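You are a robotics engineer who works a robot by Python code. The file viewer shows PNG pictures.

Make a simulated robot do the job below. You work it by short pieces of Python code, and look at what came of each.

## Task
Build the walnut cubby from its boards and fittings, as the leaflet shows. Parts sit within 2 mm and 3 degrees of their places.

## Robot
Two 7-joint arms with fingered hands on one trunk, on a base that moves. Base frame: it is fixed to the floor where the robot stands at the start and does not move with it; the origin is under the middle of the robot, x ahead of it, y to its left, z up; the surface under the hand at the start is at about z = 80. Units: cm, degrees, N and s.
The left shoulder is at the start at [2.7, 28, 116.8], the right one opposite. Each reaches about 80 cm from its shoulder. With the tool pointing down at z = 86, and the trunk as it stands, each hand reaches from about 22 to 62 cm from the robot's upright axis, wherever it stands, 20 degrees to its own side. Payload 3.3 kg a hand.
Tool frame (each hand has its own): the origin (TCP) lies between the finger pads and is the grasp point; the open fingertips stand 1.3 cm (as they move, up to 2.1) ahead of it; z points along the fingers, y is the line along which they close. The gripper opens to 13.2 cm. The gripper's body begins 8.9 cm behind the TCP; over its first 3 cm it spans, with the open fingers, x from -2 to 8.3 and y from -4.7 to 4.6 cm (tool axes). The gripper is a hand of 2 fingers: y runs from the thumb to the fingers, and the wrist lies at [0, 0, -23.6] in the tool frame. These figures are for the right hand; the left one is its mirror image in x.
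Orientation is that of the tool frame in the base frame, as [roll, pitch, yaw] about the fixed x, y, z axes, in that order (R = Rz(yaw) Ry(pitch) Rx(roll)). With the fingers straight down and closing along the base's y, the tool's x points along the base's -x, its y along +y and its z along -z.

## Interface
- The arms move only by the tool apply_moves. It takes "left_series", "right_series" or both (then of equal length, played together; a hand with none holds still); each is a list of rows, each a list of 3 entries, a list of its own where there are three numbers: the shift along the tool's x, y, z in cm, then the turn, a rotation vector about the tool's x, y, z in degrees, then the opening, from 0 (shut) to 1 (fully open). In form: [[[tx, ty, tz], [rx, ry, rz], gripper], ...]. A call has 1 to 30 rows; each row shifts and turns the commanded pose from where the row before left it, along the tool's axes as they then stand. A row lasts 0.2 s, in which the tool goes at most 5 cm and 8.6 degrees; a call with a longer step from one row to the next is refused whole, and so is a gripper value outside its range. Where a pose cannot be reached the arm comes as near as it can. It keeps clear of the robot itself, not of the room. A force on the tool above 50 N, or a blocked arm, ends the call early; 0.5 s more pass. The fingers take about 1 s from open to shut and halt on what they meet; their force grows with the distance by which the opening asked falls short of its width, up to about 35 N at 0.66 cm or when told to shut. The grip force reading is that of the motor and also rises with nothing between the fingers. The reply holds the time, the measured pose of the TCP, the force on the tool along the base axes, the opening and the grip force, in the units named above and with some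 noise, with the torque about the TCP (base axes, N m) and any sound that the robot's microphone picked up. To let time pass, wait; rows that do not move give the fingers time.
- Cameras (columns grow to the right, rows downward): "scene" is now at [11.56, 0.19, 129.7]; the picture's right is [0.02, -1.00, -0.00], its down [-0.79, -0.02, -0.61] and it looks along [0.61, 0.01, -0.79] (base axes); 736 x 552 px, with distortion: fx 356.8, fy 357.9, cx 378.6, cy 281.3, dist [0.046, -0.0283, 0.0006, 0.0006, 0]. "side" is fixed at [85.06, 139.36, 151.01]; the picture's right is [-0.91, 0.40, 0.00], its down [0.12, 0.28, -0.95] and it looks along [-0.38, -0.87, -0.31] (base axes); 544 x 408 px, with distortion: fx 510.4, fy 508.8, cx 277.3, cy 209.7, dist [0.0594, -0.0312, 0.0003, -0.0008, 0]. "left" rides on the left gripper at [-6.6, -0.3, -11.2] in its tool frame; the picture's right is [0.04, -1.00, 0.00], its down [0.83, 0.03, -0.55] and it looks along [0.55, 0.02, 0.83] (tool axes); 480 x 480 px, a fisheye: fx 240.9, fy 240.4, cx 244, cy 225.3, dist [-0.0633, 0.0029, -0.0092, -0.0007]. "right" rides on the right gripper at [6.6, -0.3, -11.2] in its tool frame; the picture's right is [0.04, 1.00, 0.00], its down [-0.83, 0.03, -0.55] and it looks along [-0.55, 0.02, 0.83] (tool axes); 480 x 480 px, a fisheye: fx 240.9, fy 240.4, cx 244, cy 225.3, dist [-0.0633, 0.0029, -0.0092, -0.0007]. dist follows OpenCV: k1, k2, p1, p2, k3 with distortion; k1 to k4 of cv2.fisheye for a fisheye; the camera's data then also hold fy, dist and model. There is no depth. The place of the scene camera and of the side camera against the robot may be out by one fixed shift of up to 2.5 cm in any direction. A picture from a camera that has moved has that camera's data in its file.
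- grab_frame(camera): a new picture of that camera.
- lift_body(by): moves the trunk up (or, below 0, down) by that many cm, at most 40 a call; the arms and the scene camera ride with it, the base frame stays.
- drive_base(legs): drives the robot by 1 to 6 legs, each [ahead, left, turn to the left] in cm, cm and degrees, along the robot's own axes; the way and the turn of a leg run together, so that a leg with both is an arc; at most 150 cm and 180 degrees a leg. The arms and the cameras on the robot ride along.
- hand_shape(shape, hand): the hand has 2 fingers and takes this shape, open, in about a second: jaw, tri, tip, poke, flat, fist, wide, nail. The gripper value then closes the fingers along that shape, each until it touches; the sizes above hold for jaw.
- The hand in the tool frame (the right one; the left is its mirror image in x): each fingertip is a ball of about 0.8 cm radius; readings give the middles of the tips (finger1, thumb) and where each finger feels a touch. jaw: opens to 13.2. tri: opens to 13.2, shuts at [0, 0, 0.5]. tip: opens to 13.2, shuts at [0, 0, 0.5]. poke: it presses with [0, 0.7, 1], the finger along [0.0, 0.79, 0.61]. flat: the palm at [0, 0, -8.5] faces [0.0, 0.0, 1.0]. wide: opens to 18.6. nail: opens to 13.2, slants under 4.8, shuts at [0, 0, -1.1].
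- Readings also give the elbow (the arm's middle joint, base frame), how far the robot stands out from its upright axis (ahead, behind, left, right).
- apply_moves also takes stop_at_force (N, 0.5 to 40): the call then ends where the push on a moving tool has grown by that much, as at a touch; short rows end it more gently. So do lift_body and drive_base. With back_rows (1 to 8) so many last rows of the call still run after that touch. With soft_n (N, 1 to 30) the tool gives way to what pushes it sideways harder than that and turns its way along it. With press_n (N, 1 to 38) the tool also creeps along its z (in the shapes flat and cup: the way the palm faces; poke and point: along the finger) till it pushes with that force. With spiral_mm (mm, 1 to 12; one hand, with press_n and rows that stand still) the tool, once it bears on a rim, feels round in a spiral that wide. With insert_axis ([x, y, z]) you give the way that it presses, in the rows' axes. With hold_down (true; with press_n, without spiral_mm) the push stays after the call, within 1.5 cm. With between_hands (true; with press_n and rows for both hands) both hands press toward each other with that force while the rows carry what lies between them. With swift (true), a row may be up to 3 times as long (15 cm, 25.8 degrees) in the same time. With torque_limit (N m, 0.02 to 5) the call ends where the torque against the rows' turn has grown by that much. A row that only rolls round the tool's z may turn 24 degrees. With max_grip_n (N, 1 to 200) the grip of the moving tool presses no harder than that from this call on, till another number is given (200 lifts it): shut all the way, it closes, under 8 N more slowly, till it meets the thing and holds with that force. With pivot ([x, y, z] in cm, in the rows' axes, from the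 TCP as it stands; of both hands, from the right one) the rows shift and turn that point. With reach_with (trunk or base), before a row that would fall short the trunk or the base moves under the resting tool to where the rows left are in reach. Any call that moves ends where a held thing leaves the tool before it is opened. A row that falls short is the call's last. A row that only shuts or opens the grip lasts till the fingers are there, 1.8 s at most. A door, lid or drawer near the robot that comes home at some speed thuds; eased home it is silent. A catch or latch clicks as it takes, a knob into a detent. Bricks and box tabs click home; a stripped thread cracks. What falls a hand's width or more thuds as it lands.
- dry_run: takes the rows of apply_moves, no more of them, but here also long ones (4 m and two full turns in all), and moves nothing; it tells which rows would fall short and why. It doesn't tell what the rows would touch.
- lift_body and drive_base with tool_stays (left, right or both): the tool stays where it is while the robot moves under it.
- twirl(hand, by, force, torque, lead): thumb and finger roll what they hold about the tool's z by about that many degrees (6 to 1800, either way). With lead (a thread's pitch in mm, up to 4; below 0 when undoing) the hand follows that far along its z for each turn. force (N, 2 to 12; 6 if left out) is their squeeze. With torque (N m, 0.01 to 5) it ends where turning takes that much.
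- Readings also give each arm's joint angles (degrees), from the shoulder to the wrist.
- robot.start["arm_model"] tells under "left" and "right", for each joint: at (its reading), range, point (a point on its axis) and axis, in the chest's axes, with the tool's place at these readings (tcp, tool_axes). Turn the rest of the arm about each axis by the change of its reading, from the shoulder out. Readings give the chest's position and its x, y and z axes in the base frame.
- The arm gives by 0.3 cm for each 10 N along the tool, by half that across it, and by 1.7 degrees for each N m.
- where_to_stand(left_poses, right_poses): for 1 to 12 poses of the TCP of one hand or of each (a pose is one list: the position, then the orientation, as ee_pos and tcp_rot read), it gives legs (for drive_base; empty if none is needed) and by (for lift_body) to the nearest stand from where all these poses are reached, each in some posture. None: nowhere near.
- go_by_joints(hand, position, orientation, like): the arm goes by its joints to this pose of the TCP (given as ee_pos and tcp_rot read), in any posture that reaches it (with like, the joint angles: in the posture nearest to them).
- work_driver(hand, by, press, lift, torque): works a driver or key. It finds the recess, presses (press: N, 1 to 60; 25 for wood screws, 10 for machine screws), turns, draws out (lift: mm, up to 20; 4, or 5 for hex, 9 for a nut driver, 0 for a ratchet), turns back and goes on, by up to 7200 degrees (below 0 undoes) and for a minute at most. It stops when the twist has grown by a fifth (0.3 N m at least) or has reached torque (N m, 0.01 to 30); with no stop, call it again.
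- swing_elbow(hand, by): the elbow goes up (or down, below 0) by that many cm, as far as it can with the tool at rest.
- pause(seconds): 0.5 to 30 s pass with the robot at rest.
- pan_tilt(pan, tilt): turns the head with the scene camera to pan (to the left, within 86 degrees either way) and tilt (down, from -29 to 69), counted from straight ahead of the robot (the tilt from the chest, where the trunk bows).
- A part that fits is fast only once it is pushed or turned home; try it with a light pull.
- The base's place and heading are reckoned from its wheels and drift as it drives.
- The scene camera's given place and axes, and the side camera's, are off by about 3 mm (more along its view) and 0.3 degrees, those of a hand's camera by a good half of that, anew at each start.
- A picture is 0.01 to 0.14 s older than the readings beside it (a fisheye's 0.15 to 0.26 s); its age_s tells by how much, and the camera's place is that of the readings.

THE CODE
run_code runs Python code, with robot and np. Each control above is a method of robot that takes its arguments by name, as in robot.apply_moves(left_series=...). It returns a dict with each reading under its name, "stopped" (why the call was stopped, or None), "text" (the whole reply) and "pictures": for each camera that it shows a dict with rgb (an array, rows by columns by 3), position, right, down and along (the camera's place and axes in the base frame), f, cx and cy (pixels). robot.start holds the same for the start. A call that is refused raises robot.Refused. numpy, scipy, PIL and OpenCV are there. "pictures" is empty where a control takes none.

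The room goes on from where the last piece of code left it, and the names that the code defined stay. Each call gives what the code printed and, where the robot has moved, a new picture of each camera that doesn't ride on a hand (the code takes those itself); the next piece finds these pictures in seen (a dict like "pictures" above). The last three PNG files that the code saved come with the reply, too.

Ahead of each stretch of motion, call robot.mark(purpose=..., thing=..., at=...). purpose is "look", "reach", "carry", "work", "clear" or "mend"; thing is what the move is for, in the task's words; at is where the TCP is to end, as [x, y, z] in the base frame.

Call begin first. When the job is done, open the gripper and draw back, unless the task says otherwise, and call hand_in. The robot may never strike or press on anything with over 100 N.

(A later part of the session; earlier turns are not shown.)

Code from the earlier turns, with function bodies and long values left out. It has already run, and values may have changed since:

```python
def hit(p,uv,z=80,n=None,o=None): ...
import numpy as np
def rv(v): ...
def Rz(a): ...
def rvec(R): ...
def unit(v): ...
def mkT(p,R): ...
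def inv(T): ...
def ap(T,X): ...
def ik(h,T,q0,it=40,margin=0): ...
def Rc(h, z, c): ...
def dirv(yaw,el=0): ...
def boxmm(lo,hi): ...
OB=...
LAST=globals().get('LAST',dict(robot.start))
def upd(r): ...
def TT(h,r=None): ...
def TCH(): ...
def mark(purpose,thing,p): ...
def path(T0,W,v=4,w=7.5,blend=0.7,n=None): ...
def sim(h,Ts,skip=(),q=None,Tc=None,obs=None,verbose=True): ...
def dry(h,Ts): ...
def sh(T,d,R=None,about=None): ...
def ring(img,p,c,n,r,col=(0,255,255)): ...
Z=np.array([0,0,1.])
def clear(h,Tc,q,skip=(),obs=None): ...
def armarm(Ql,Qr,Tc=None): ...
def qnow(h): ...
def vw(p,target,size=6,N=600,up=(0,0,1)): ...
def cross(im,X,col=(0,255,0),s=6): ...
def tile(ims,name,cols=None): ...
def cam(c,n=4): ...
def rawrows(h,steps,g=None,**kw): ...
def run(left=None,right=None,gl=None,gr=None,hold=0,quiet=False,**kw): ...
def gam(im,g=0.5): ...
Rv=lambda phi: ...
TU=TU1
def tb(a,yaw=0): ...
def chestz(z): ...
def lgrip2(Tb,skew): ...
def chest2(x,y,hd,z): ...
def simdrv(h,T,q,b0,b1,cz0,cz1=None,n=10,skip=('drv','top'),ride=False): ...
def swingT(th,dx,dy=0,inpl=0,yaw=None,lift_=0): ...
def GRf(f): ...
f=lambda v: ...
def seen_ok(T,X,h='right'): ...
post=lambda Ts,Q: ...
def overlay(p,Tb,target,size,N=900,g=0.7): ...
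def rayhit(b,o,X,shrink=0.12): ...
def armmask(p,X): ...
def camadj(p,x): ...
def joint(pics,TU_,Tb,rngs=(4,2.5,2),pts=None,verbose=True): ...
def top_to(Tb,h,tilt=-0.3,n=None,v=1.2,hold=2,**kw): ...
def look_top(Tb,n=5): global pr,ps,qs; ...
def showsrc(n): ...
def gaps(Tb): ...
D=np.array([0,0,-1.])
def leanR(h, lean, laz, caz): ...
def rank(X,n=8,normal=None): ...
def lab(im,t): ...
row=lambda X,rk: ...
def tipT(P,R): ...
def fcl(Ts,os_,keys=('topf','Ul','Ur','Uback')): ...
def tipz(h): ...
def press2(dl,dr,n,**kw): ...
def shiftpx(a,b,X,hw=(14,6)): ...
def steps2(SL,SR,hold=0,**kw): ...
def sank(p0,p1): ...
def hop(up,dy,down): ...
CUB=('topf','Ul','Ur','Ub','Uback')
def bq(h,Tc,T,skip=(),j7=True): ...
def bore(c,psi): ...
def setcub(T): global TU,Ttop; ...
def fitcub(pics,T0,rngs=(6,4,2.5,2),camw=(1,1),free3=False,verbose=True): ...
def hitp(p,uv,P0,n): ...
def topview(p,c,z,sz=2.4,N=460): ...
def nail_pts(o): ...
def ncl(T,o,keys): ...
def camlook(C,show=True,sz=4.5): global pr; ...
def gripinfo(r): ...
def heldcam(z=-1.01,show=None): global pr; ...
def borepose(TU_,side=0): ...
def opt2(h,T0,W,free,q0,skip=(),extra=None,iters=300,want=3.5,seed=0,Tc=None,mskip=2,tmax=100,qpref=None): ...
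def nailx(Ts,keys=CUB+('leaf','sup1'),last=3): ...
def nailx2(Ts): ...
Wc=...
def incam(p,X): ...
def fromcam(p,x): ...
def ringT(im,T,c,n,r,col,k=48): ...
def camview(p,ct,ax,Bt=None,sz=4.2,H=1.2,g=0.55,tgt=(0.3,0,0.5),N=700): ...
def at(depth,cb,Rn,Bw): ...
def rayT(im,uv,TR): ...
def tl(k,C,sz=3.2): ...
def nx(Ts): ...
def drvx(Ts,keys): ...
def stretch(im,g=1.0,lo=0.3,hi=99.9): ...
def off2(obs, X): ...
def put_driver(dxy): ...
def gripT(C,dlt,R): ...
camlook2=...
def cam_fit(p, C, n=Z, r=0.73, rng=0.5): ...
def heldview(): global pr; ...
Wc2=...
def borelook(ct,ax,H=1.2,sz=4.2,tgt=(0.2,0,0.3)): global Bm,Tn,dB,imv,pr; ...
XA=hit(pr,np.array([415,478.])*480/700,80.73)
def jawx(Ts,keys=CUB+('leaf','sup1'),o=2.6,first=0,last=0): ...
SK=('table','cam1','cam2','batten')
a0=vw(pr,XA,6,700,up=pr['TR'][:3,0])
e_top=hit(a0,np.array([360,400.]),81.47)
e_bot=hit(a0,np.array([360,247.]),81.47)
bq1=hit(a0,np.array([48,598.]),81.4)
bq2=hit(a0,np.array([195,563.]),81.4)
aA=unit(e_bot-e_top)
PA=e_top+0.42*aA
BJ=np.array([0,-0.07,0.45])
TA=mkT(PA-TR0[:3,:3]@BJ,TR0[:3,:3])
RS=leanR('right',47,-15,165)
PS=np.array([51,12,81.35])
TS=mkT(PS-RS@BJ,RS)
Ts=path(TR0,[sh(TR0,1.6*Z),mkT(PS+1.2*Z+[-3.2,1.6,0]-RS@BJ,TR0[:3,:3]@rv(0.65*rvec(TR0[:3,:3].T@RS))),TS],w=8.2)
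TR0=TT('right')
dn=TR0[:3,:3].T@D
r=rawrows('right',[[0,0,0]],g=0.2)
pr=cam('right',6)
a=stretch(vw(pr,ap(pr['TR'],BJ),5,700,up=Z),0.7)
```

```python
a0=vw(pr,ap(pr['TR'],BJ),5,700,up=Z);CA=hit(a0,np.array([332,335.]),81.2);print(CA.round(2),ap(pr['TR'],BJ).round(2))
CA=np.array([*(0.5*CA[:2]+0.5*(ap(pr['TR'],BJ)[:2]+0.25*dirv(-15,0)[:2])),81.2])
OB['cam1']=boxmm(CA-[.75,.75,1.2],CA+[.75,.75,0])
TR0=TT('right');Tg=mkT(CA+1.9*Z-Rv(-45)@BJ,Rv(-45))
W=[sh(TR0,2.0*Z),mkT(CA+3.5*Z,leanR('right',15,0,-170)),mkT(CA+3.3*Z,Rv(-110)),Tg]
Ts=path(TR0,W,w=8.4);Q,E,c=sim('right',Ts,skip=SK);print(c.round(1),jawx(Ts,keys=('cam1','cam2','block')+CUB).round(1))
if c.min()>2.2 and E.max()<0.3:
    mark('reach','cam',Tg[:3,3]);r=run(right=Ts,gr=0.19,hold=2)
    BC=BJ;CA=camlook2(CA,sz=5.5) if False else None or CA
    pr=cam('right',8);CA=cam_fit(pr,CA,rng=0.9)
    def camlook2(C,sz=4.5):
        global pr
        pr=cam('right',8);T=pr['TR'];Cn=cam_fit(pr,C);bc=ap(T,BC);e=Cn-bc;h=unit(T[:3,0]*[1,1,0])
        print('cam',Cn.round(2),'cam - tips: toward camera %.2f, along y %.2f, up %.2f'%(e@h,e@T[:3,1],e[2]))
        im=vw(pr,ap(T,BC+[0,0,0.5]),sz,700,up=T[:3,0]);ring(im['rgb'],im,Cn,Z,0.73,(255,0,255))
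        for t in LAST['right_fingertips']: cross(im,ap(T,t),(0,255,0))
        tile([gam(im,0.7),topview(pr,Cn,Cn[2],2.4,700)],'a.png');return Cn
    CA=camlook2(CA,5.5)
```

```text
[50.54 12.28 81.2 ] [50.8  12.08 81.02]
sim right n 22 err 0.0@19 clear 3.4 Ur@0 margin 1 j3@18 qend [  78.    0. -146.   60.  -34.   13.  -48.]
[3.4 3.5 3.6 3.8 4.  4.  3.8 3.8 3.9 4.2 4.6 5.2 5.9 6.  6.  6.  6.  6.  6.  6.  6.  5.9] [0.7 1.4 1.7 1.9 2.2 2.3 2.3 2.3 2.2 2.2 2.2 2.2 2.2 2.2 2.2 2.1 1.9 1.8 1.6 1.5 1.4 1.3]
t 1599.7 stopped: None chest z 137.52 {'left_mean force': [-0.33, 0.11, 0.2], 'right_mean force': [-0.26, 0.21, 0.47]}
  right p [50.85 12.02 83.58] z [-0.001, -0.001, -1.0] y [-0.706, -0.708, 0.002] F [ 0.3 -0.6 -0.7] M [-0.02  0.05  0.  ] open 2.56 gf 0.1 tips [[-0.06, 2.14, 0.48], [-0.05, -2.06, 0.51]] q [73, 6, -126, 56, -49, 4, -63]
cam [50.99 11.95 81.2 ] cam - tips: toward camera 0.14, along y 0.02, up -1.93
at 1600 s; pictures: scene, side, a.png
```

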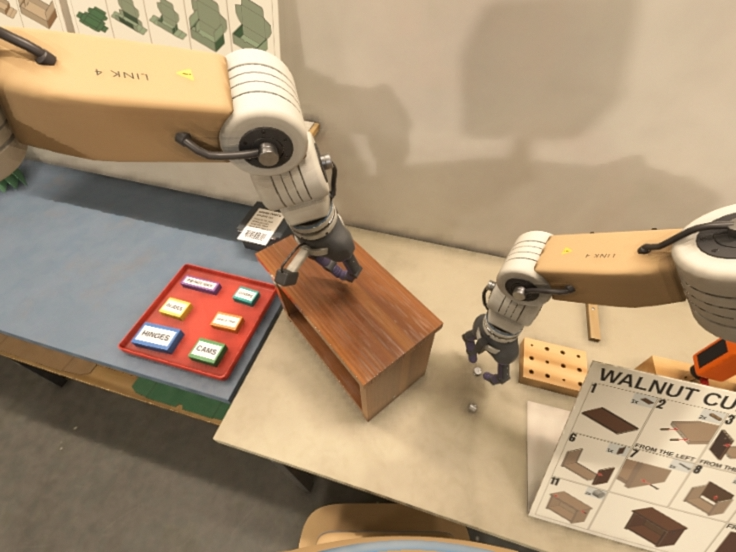

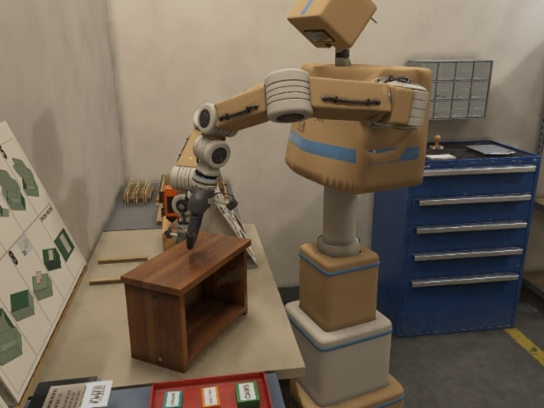

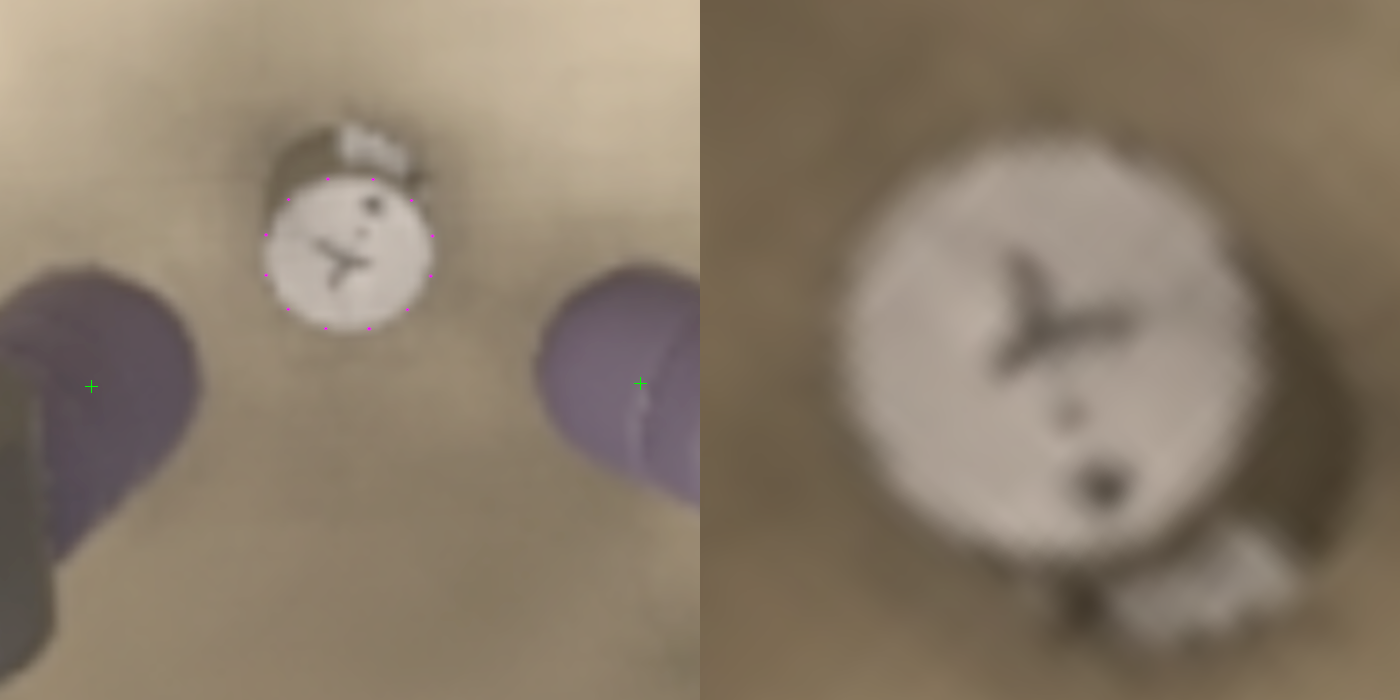

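```python
BC=np.array([0,0.02,0.49]);CA[2]=81.24;Rg=Rv(-68);h_=dirv(-68,0)
Tg=gripT(CA-0.03*h_,0.1,Rg)
B,dB=borepose(TU);Rins=Rc('right',dB,Z);cb=np.array([0,0,1.85]);Tpre=mkT(B-0.9*dB-Rins@cb,Rins)
qg=ik('right',inv(TCH())@Tg,qnow('right'),25)[0][0]
def jx(Ts):
    e=jawx(Ts,o=1.1,last=3);x=np.array([T[0,3] for T in Ts]);return np.minimum(e,3.8+(x-34.5)*0.7)
W0=[sh(Tg,3*Z)]+[w.copy() for w in Wc[1:6]]+[sh(Tpre,-1.5*dB),Tpre]
for w in W0[2:6]: w[:3,3]+=[3,4,0]
def mkW(W): return W
Wc3=opt2('right',Tg,W0,[1,2,3,4,5],qg,skip=SK,extra=jx,iters=900,want=3.4,tmax=150,seed=5)
for T in Wc3: print(T[:3,3].round(1),T[:3,2].round(2),T[:3,0].round(2))
Ts=path(Tg,Wc3,w=8.4,v=4.5);Q,E,c=sim('right',Ts,q=qg,skip=SK);print(c.round(1));print(jx(Ts).round(1));armarm(qnow('left')[None].repeat(len(Q),0),Q)
r=run(right=path(TT('right'),[Tg],n=5),hold=2,quiet=True);gripinfo(r)
CA=camlook2(CA)
```

```text
J 5.7 L 31 clear 2.2 sup1@20 extra 4.0 margin 16 err 0.0 [ -3.  22. -65.  89.  28.  17. 107.]
J 3.6 L 30 clear 3.4 self@16 extra 3.5 margin 14 err 0.0 [-11.  17. -47.  90.  11.  19.  97.]
[51.  12.  84.8] [-0. -0. -1.] [ 0.37 -0.93  0.  ]
[ 45.1  12.1 103.9] [-0.35  0.4  -0.85] [-0.28 -0.91 -0.31]
[ 48.4  13.8 109. ] [-0.36  0.63 -0.69] [-0.64 -0.7  -0.31]
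[ 43.3  24.5 110.3] [ 0.12  0.97 -0.22] [-0.93  0.19  0.31]
[33.6 13.3 96.3] [ 0.52  0.85 -0.11] [-0.54  0.42  0.73]
[34.7 23.6 95.6] [ 0.55  0.84 -0.03] [-0.17  0.15  0.97]
[38.8 24.  97.5] [0.6 0.8 0. ] [0. 0. 1.]
[39.7 25.2 97.5] [0.6 0.8 0. ] [0. 0. 1.]
sim right n 31 err 0.0@1 clear 3.3 leaf@19 margin 14 j5@7 qend [-11.  18. -48.  90.  11.  19.  97.]
[6.1 6.6 6.9 5.6 4.2 3.8 4.6 5.7 6.8 7.5 7.4 6.7 6.4 6.6 6.8 6.3 5.9 4.8 4.  3.3 4.  3.5 3.3 3.7 4.6 5.6 5.8 5.4 4.7 4.2 3.9]
[9.7 9.6 9.1 7.8 6.8 6.5 7.4 8.6 8.7 8.9 8.6 7.8 7.1 6.6 6.3 5.9 5.7 5.6 5.4 4.9 4.8 6.4 5.3 4.  3.4 3.5 3.7 4.1 5.3 5.  3.9]
arm-arm 13.3@18
p [51.01 11.97 81.94] F [-0.2  0.2 -0.2] None touch None tips [[-0.06, 2.14, 0.48], [-0.05, -2.06, 0.51]] open 2.56 gf 0.0
cam [51.02 12.   81.24] cam - tips: toward camera -0.02, along y -0.04, up -0.21
at 1601 s; pictures: scene, side, a.png
```

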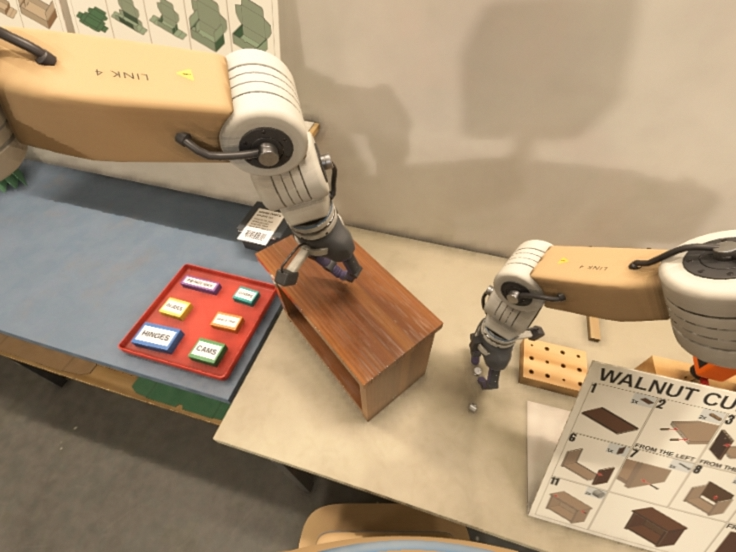

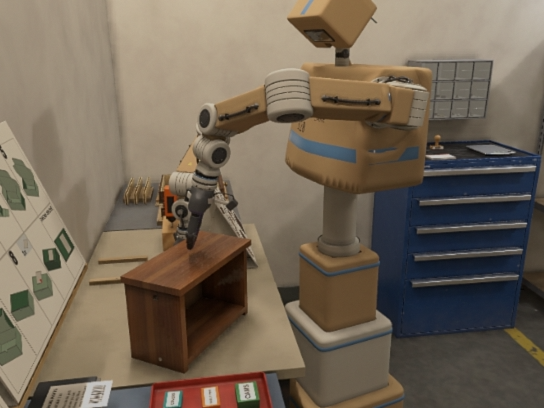

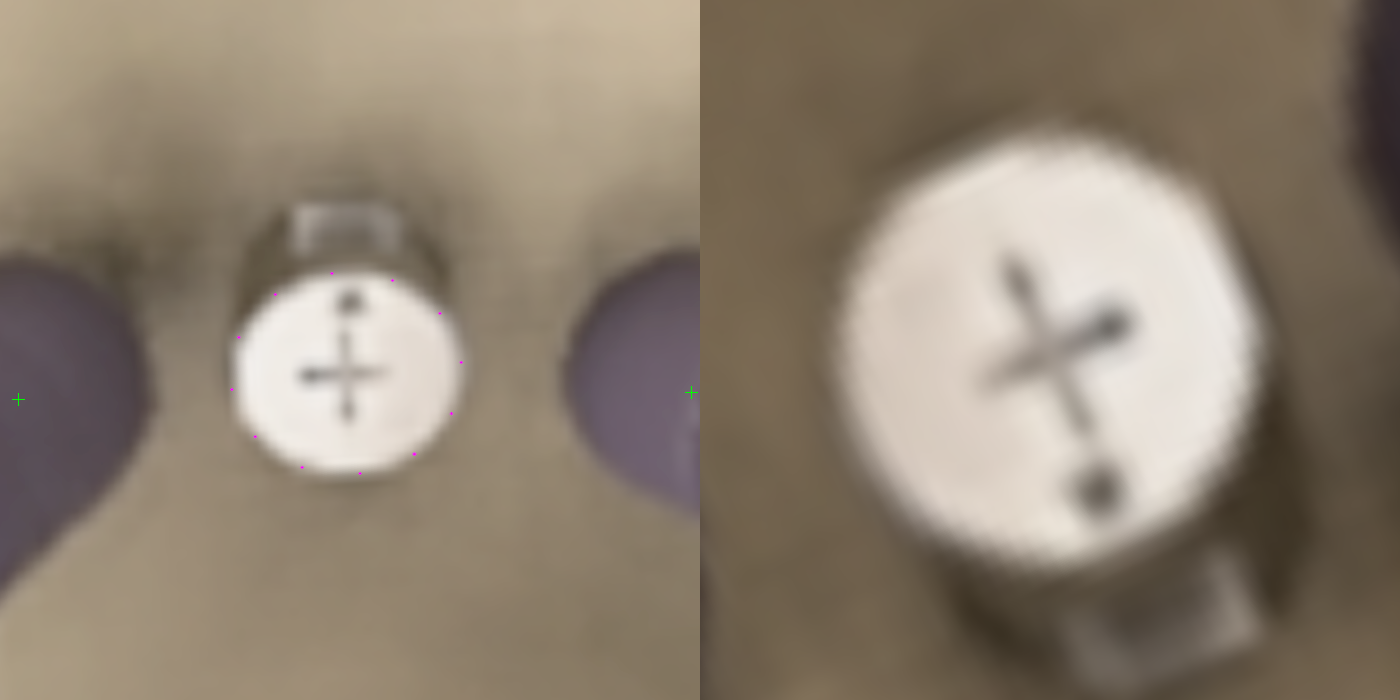

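```python
r=rawrows('right',[[-0.03,0,0.08],[-0.01,0,0.06],[0,0,0]]);gripinfo(r)
r=rawrows('right',[[0,0,0]]*2,g=0.0,max_grip_n=2);gripinfo(r)
def heldview():
    global pr
    pr=cam('right',6);T=pr['TR'];im=stretch(vw(pr,ap(T,[0,0,1.0]),3.2,460,up=T[:3,0]),0.75)
    for t in LAST['right_fingertips']: cross(im,ap(T,t),(0,255,0))
    c=ap(inv(T),cam_fit(pr,ap(T,[0.03,0,0.6]),n=-T[:3,2],rng=0.3));print('   t',LAST['clock'],'top centre at z=0.6:',c.round(3))
    return im
j1=heldview()
r=rawrows('right',[[0,0,-0.25]]*2+[[0,0,0]]*2);gripinfo(r);j2=heldview()
tile([j1,j2],'a.png')
```

```text
p [50.91 12.07 81.69] F [1.  0.4 0.9] None touch None tips [[-0.06, 2.14, 0.48], [-0.05, -2.06, 0.51]] open 2.56 gf 0.1
p [50.9  12.08 81.69] F [ 0.1  0.  -0.2] None touch [[-0.04, 0.68, 0.52], [0.02, -0.54, 0.42]] tips [[-0.05, 1.4, 0.52], [0.01, -1.37, 0.43]] open 1.11 gf 2.1
   t 1603.8 top centre at z=0.6: [0.03 0.1  0.6 ]
p [51.09 12.01 82.11] F [-0.2  0.8 -0.2] None touch [[-0.03, 0.77, 0.43], [0.01, -0.61, 0.3]] tips [[-0.05, 1.4, 0.52], [-0.1, -1.32, 0.34]] open 1.16 gf 2.0
   t 1604.7 top centre at z=0.6: [0.03 0.1  0.6 ]
at 1605 s; pictures: scene, side, a.png
```

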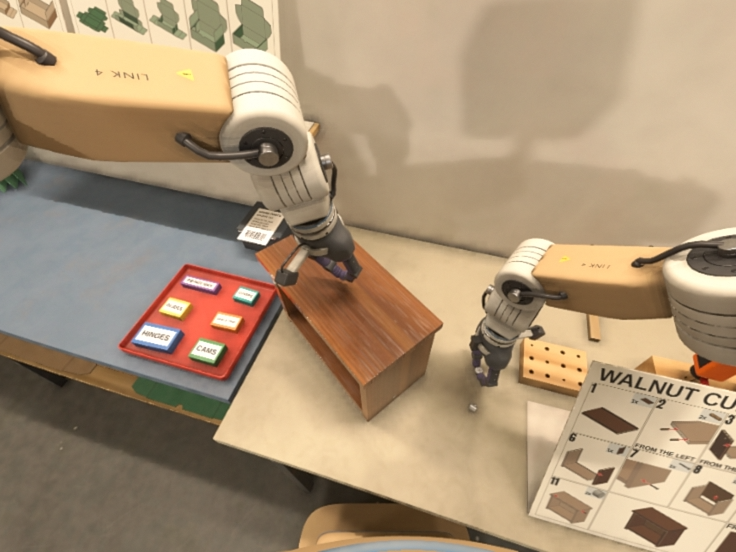

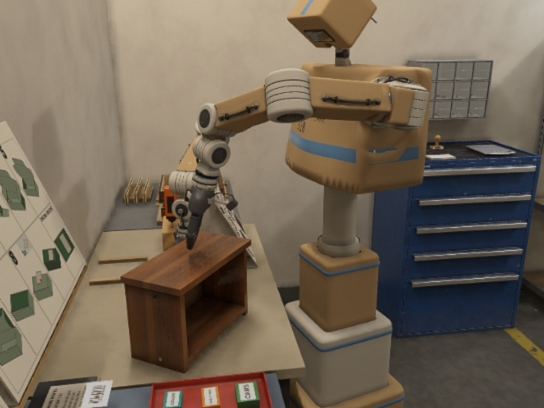

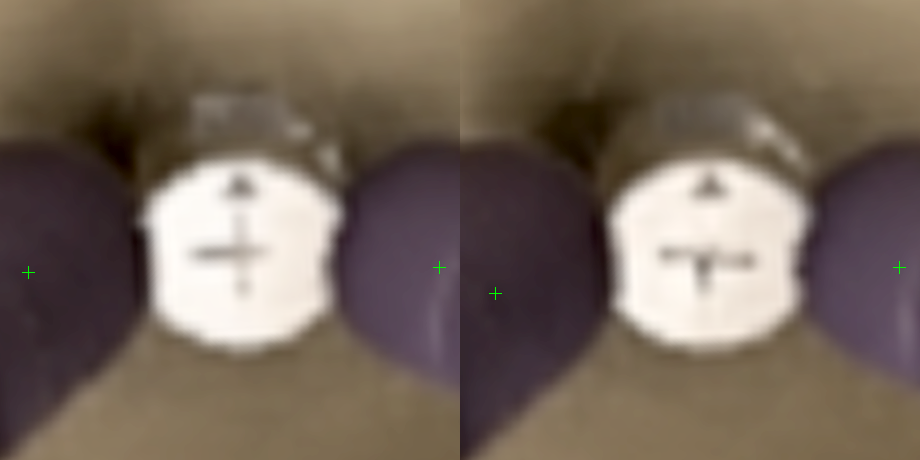

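```python
z0=TT('right')[2,3];dz=z0-81.84
r=rawrows('right',[[0,0,dz*0.5],[0,0,dz*0.3],[0,0,dz*0.1],[0,0,0],[0,0,0]]);gripinfo(r)
r=rawrows('right',[[0,0,0]],g=0.165);gripinfo(r)
CA=camlook2(CA)
```

```text
p [51.04 12.07 81.78] F [-0.  -0.4 -0.2] None touch [[0.02, 0.76, 0.52], [-0.03, -0.59, 0.4]] tips [[-0.05, 1.4, 0.52], [-0.1, -1.32, 0.34]] open 1.16 gf 2.2
p [51.03 12.06 81.78] F [ 0.4 -0.2 -0.2] None touch None tips [[-0.08, 1.76, 0.58], [-0.03, -2.08, 0.43]] open 2.01 gf 0.0
cam [51.01 11.98 81.24] cam - tips: toward camera 0.07, along y 0.03, up -0.05
at 1607 s; pictures: scene, side, a.png
```

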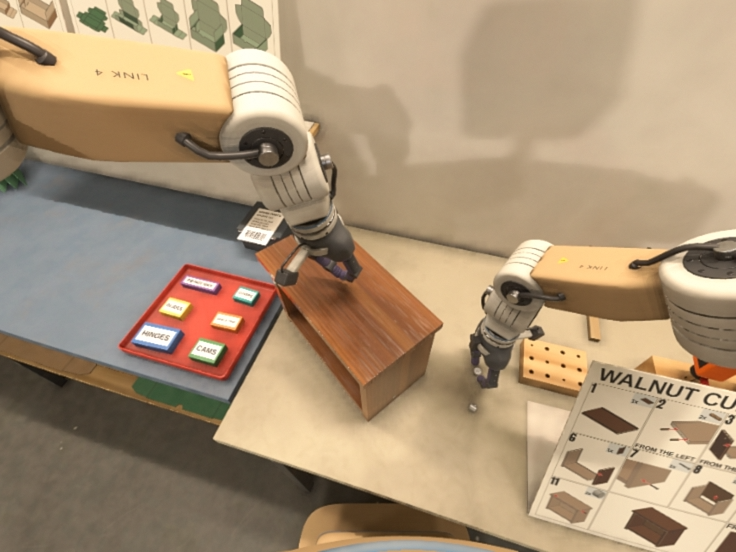

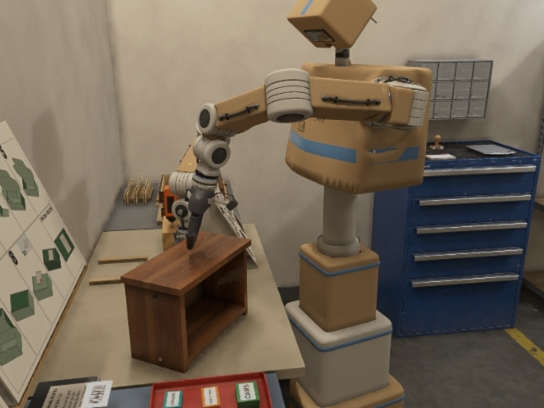

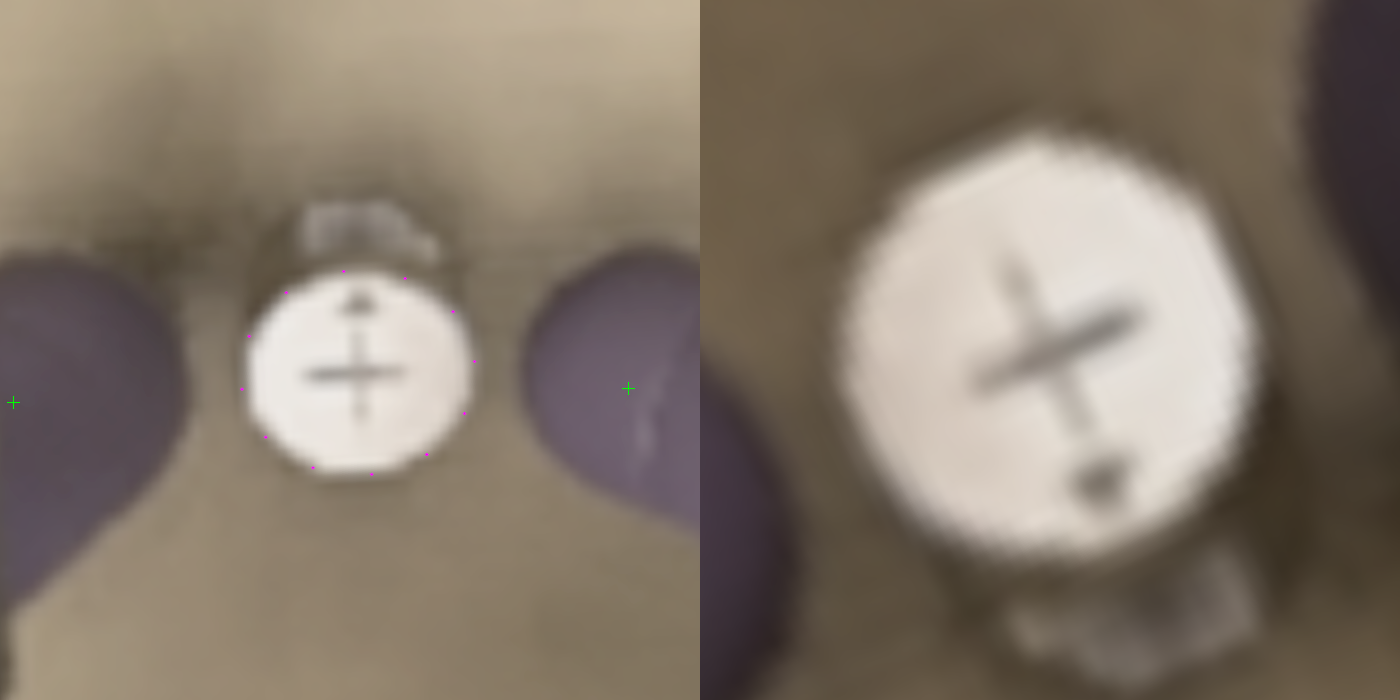

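```python
r=upd(robot.apply_moves(right_series=[[[0.02,0,-0.04],[-2,0,0],0.165],[[0,0,0],[0,0,0],0.165],[[0,0,0],[0,0,0],0.165]]));gripinfo(r)
T=TT('right');print('tip heights over rim',[round(ap(T,t)[2]-81.24,2) for t in ([0,1.38,0.52],[0,-1.35,0.42])])
dlt=ap(T,[0,0,0.47])[2]-81.24
if 0.04<dlt<0.19:
    r=rawrows('right',[[0,0,0]],g=0.0,max_grip_n=2);gripinfo(r);j1=heldview()
    T=TT('right');AXT=T[:3,:3].T@D;CT0=ap(inv(T),CA);print('axis',AXT.round(3),'top',CT0.round(2))
    r=rawrows('right',[[0,0,-0.25]]*2+[[0,0,0]]*1);gripinfo(r);j2=heldview()
    tile([j1,j2],'a.png')
```

```text
p [51.03 12.06 81.79] F [ 0.   0.3 -0.3] None touch None tips [[-0.08, 1.76, 0.58], [-0.03, -2.08, 0.43]] open 2.03 gf 0.0
tip heights over rim [np.float64(0.08), np.float64(0.09)]
p [51.04 12.07 81.8 ] F [-1.  -0.5  0.5] None touch [[0.07, 0.67, 0.74], [0.01, -0.73, 0.69]] tips [[-0.02, 1.29, 0.56], [0.05, -1.37, 0.55]] open 0.8 gf 1.4
   t 1608.7 top centre at z=0.6: [ 0.04 -0.11  0.6 ]
axis [-0.   -0.03  1.  ] top [0.06 0.04 0.56]
p [50.97 12.05 82.45] F [-0.4 -0.4 -1. ] None touch [[-0.03, 0.74, 0.72], [-0.11, -0.73, 0.7]] tips [[-0.02, 1.29, 0.56], [0.05, -1.37, 0.55]] open 0.74 gf 2.3
   t 1609.4 top centre at z=0.6: [0.07 0.1  0.6 ]
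at 1609 s; pictures: scene, side, a.png
```

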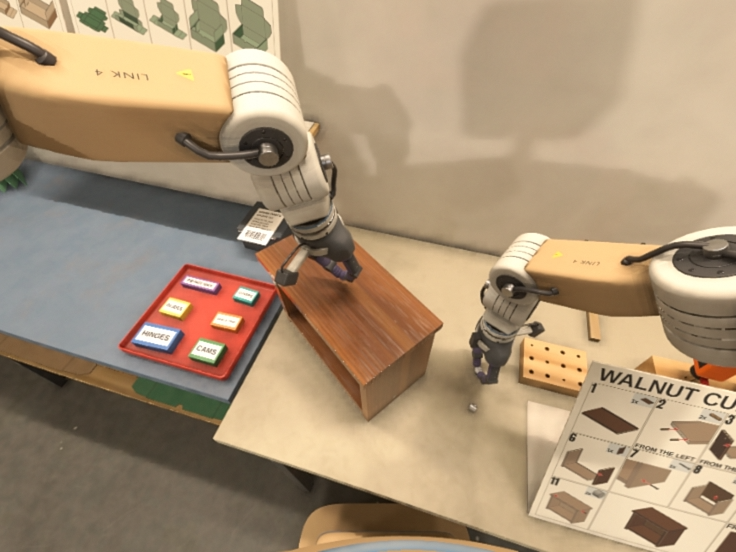

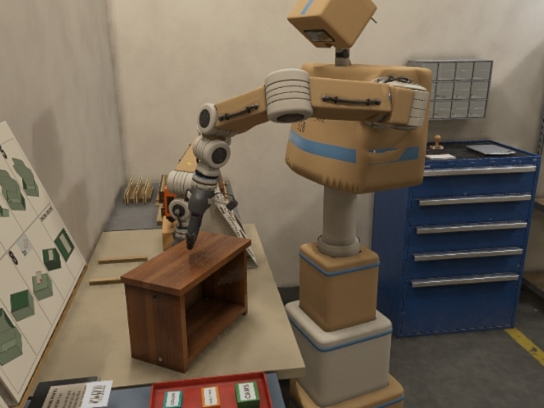

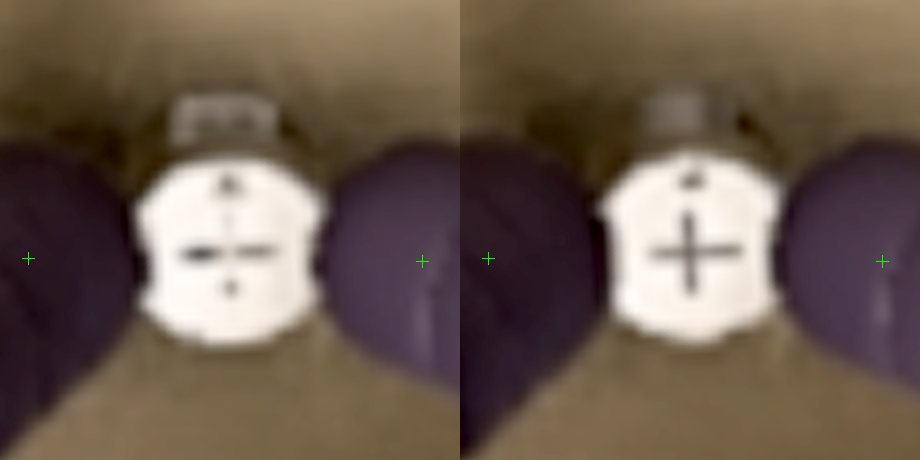

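```python
def rimv(im):
    g=im['rgb'][...,2].astype(float)[:,205:255].mean(1);th=(g[200:300].max()+np.percentile(g[350:400],50))/2
    i=np.where(g[140:380]>th)[0]+140;a,b=i[0],i[-1]
    return round(a-(g[a]-th)/(g[a]-g[a-1]),1),round(b+(g[b]-th)/(g[b]-g[b+1]),1)
r=upd(robot.pause(seconds=2));gripinfo(r);j3=heldview();print([rimv(j) for j in (j1,j2,j3)]);tile([j1,j2,j3],'a.png')
```

```text
p [50.95 12.09 82.45] F [0.8 0.3 0.6] None touch [[0.06, 0.72, 0.66], [0.05, -0.65, 0.73]] tips [[-0.02, 1.29, 0.56], [0.05, -1.37, 0.55]] open 0.74 gf 2.3
   t 1611.4 top centre at z=0.6: [0.07 0.1  0.6 ]
[(np.float64(161.6), np.float64(342.1)), (np.float64(157.2), np.float64(338.0)), (np.float64(157.1), np.float64(337.9))]
at 1611 s; pictures: scene, side, a.png
```

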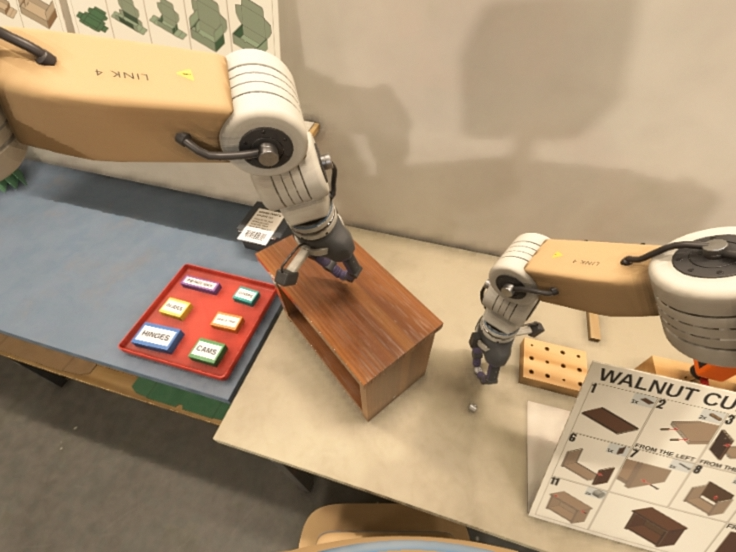

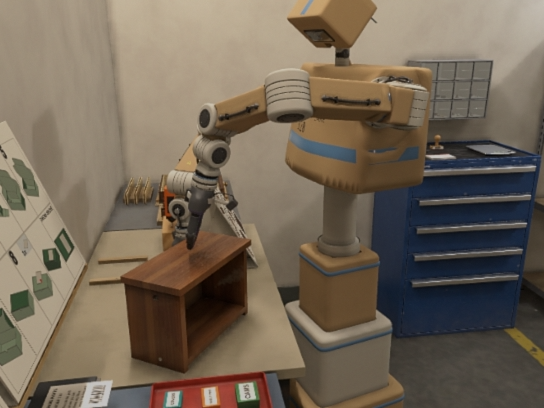

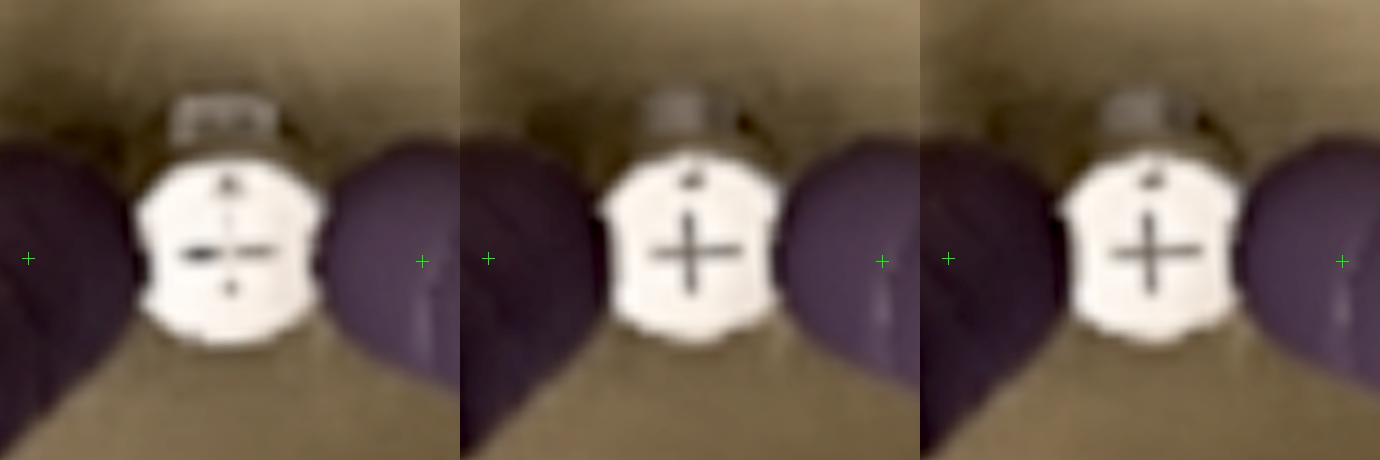

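```python
TR0=TT('right');mark('carry','cam',B)
Tg2=sh(TR0,0.3*Z,Rz(-92),ap(TR0,[0,0,0.5]))
Ts=path(TR0,[sh(TR0,0.15*Z,Rz(-46),ap(TR0,[0,0,0.5])),Tg2],w=8);Q,E,c=sim('right',Ts,skip=SK)
r=run(right=Ts,quiet=True);gripinfo(r);j4=heldview();print([rimv(j) for j in (j3,j4)]);tile([j3,j4],'a.png')
```

```text
sim right n 13 err 0.0@12 clear 4.1 block@12 margin 21 j5@12 qend [ 59.   8. -90.  42. -63. -15.  24.]
p [50.86 12.08 82.72] F [-0.1  0.5  0. ] None touch [[0.06, 0.77, 0.77], [0.01, -0.64, 0.78]] tips [[-0.02, 1.29, 0.56], [0.05, -1.37, 0.55]] open 0.74 gf 1.9
   t 1614.4 top centre at z=0.6: [0.11 0.02 0.6 ]
[(np.float64(157.1), np.float64(337.9)), (np.float64(150.9), np.float64(335.2))]
at 1614 s; pictures: scene, side, a.png
```

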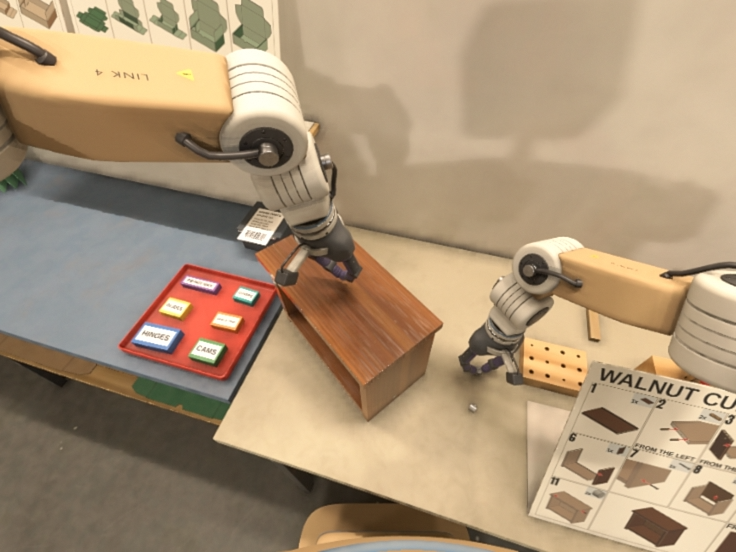

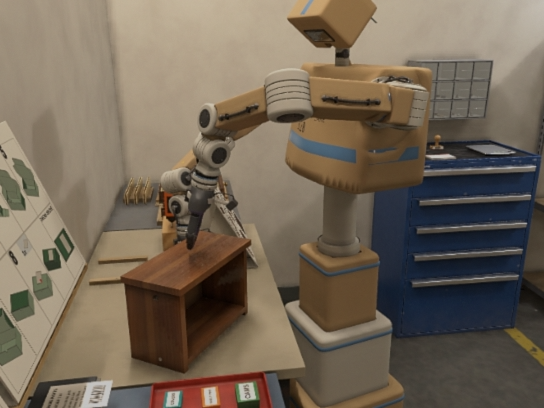

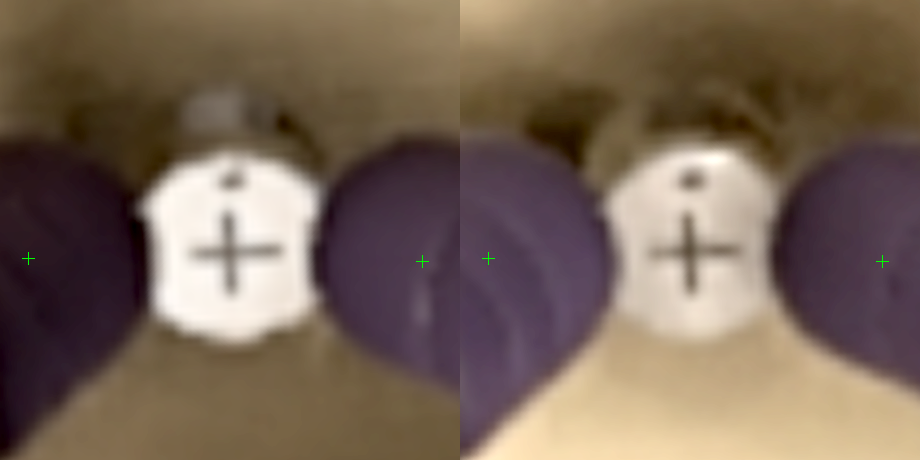

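```python
TR0=TT('right');q0=qnow('right');AXT=unit(np.array([0,-0.03,1.]))
B,dB=borepose(TU);Rins=Rc('right',dB,Z)@rv(np.degrees(np.cross(AXT,[0,0,1.])));ct=np.array([0.02,0.02,0.71]);cb=ct+1.24*AXT
Tpre=mkT(B-0.9*dB-Rins@cb,Rins)
def jx(Ts):
    e=jawx(Ts,o=1.1,last=3);P=np.array([T[:3,3] for T in Ts]);return np.minimum(np.minimum(e,3.5+(P[:,0]-36)*0.7),3.5+(101-P[:,2])*0.3)
W0=[sh(TR0,2*Z),mkT([46,16,92],leanR('right',25,100,-175)),mkT([41,17,98],Wc2[2][:3,:3]),mkT([37,17,99],Wc2[3][:3,:3]),mkT([37,21,98],Wc2[4][:3,:3]),sh(Tpre,-1.5*dB),Tpre]
Wc4=opt2('right',TR0,W0,[1,2,3,4],q0,skip=SK,extra=jx,iters=1200,want=3.0,tmax=170,seed=7)
for T in Wc4: print(T[:3,3].round(1),T[:3,2].round(2),T[:3,0].round(2))
Ts=path(TR0,Wc4,w=6.5,v=3);Q,E,c=sim('right',Ts,skip=SK);print(c.round(1));print(clear('right',TCH(),Q,SK)[1]);print(jawx(Ts,o=1.1).round(1));print(np.round([T[2,1] for T in Ts],1));armarm(qnow('left')[None].repeat(len(Q),0),Q);print(dry('right',Ts)[:80])
```

```text
J 40.6 L 21 clear -1.3 leaf@7 extra 2.7 margin 17 err 0.0 [-16.  13. -40.  90.   4.  20.  91.]
J 2.5 L 21 clear 3.3 topf@3 extra 3.2 margin 14 err 0.0 [-13.  15. -45.  90.   9.  20.  94.]
[50.9 12.1 84.7] [-0.01  0.03 -1.  ] [-0.94 -0.34  0.  ]
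[42.1 17.8 91.7] [-0.06  0.36 -0.93] [-1.   -0.06  0.04]
[ 35.5  20.1 100.8] [-0.04  0.78 -0.63] [-0.84  0.32  0.44]
[ 39.2  16.9 101.9] [ 0.3   0.92 -0.25] [-0.4   0.36  0.84]
[ 36.5  16.5 102.2] [ 0.42  0.9  -0.14] [-0.25  0.26  0.93]
[38.7 24.  97.5] [0.62 0.78 0.  ] [0. 0. 1.]
[39.6 25.2 97.5] [0.62 0.78 0.  ] [0. 0. 1.]
sim right n 28 err 0.0@1 clear 3.2 topf@6 margin 14 j5@3 qend [-13.  16. -45.  90.  10.  20.  95.]
[4.6 4.  3.3 3.3 3.5 3.4 3.2 3.5 3.9 4.1 4.5 5.1 4.6 4.7 4.8 4.5 4.4 4.3 3.7 3.3 3.7 4.5 4.3 4.1 4.  4.4 3.8 3.5]
['Ur', 'Ur', 'Ur', 'Ur', 'Ur', 'topf', 'topf', 'topf', 'leaf', 'leaf', 'leaf', 'self', 'self', 'self', 'leaf', 'leaf', 'leaf', 'leaf', 'leaf', 'leaf', 'leaf', 'leaf', 'self', 'sup1', 'sup1', 'self', 'self', 'self']
[4.5 3.9 3.2 3.2 3.5 3.3 3.1 3.4 3.9 4.6 5.  5.4 5.8 6.1 6.3 6.4 6.5 6.7 6.8 7.  6.6 6.7 7.2 6.8 5.1 3.6 2.4 1.5]
[ 0.   0.1  0.2  0.2  0.3  0.4  0.4  0.5  0.5  0.6  0.6  0.6  0.6  0.6  0.6  0.6  0.6  0.6  0.5  0.5  0.4  0.4  0.3  0.2  0.2  0.1  0.  -0. ]
arm-arm 15.3@9
every row is in reach
right fingertips at the last pose, as now bent (base frame
at 1614 s; pictures: scene, side
```

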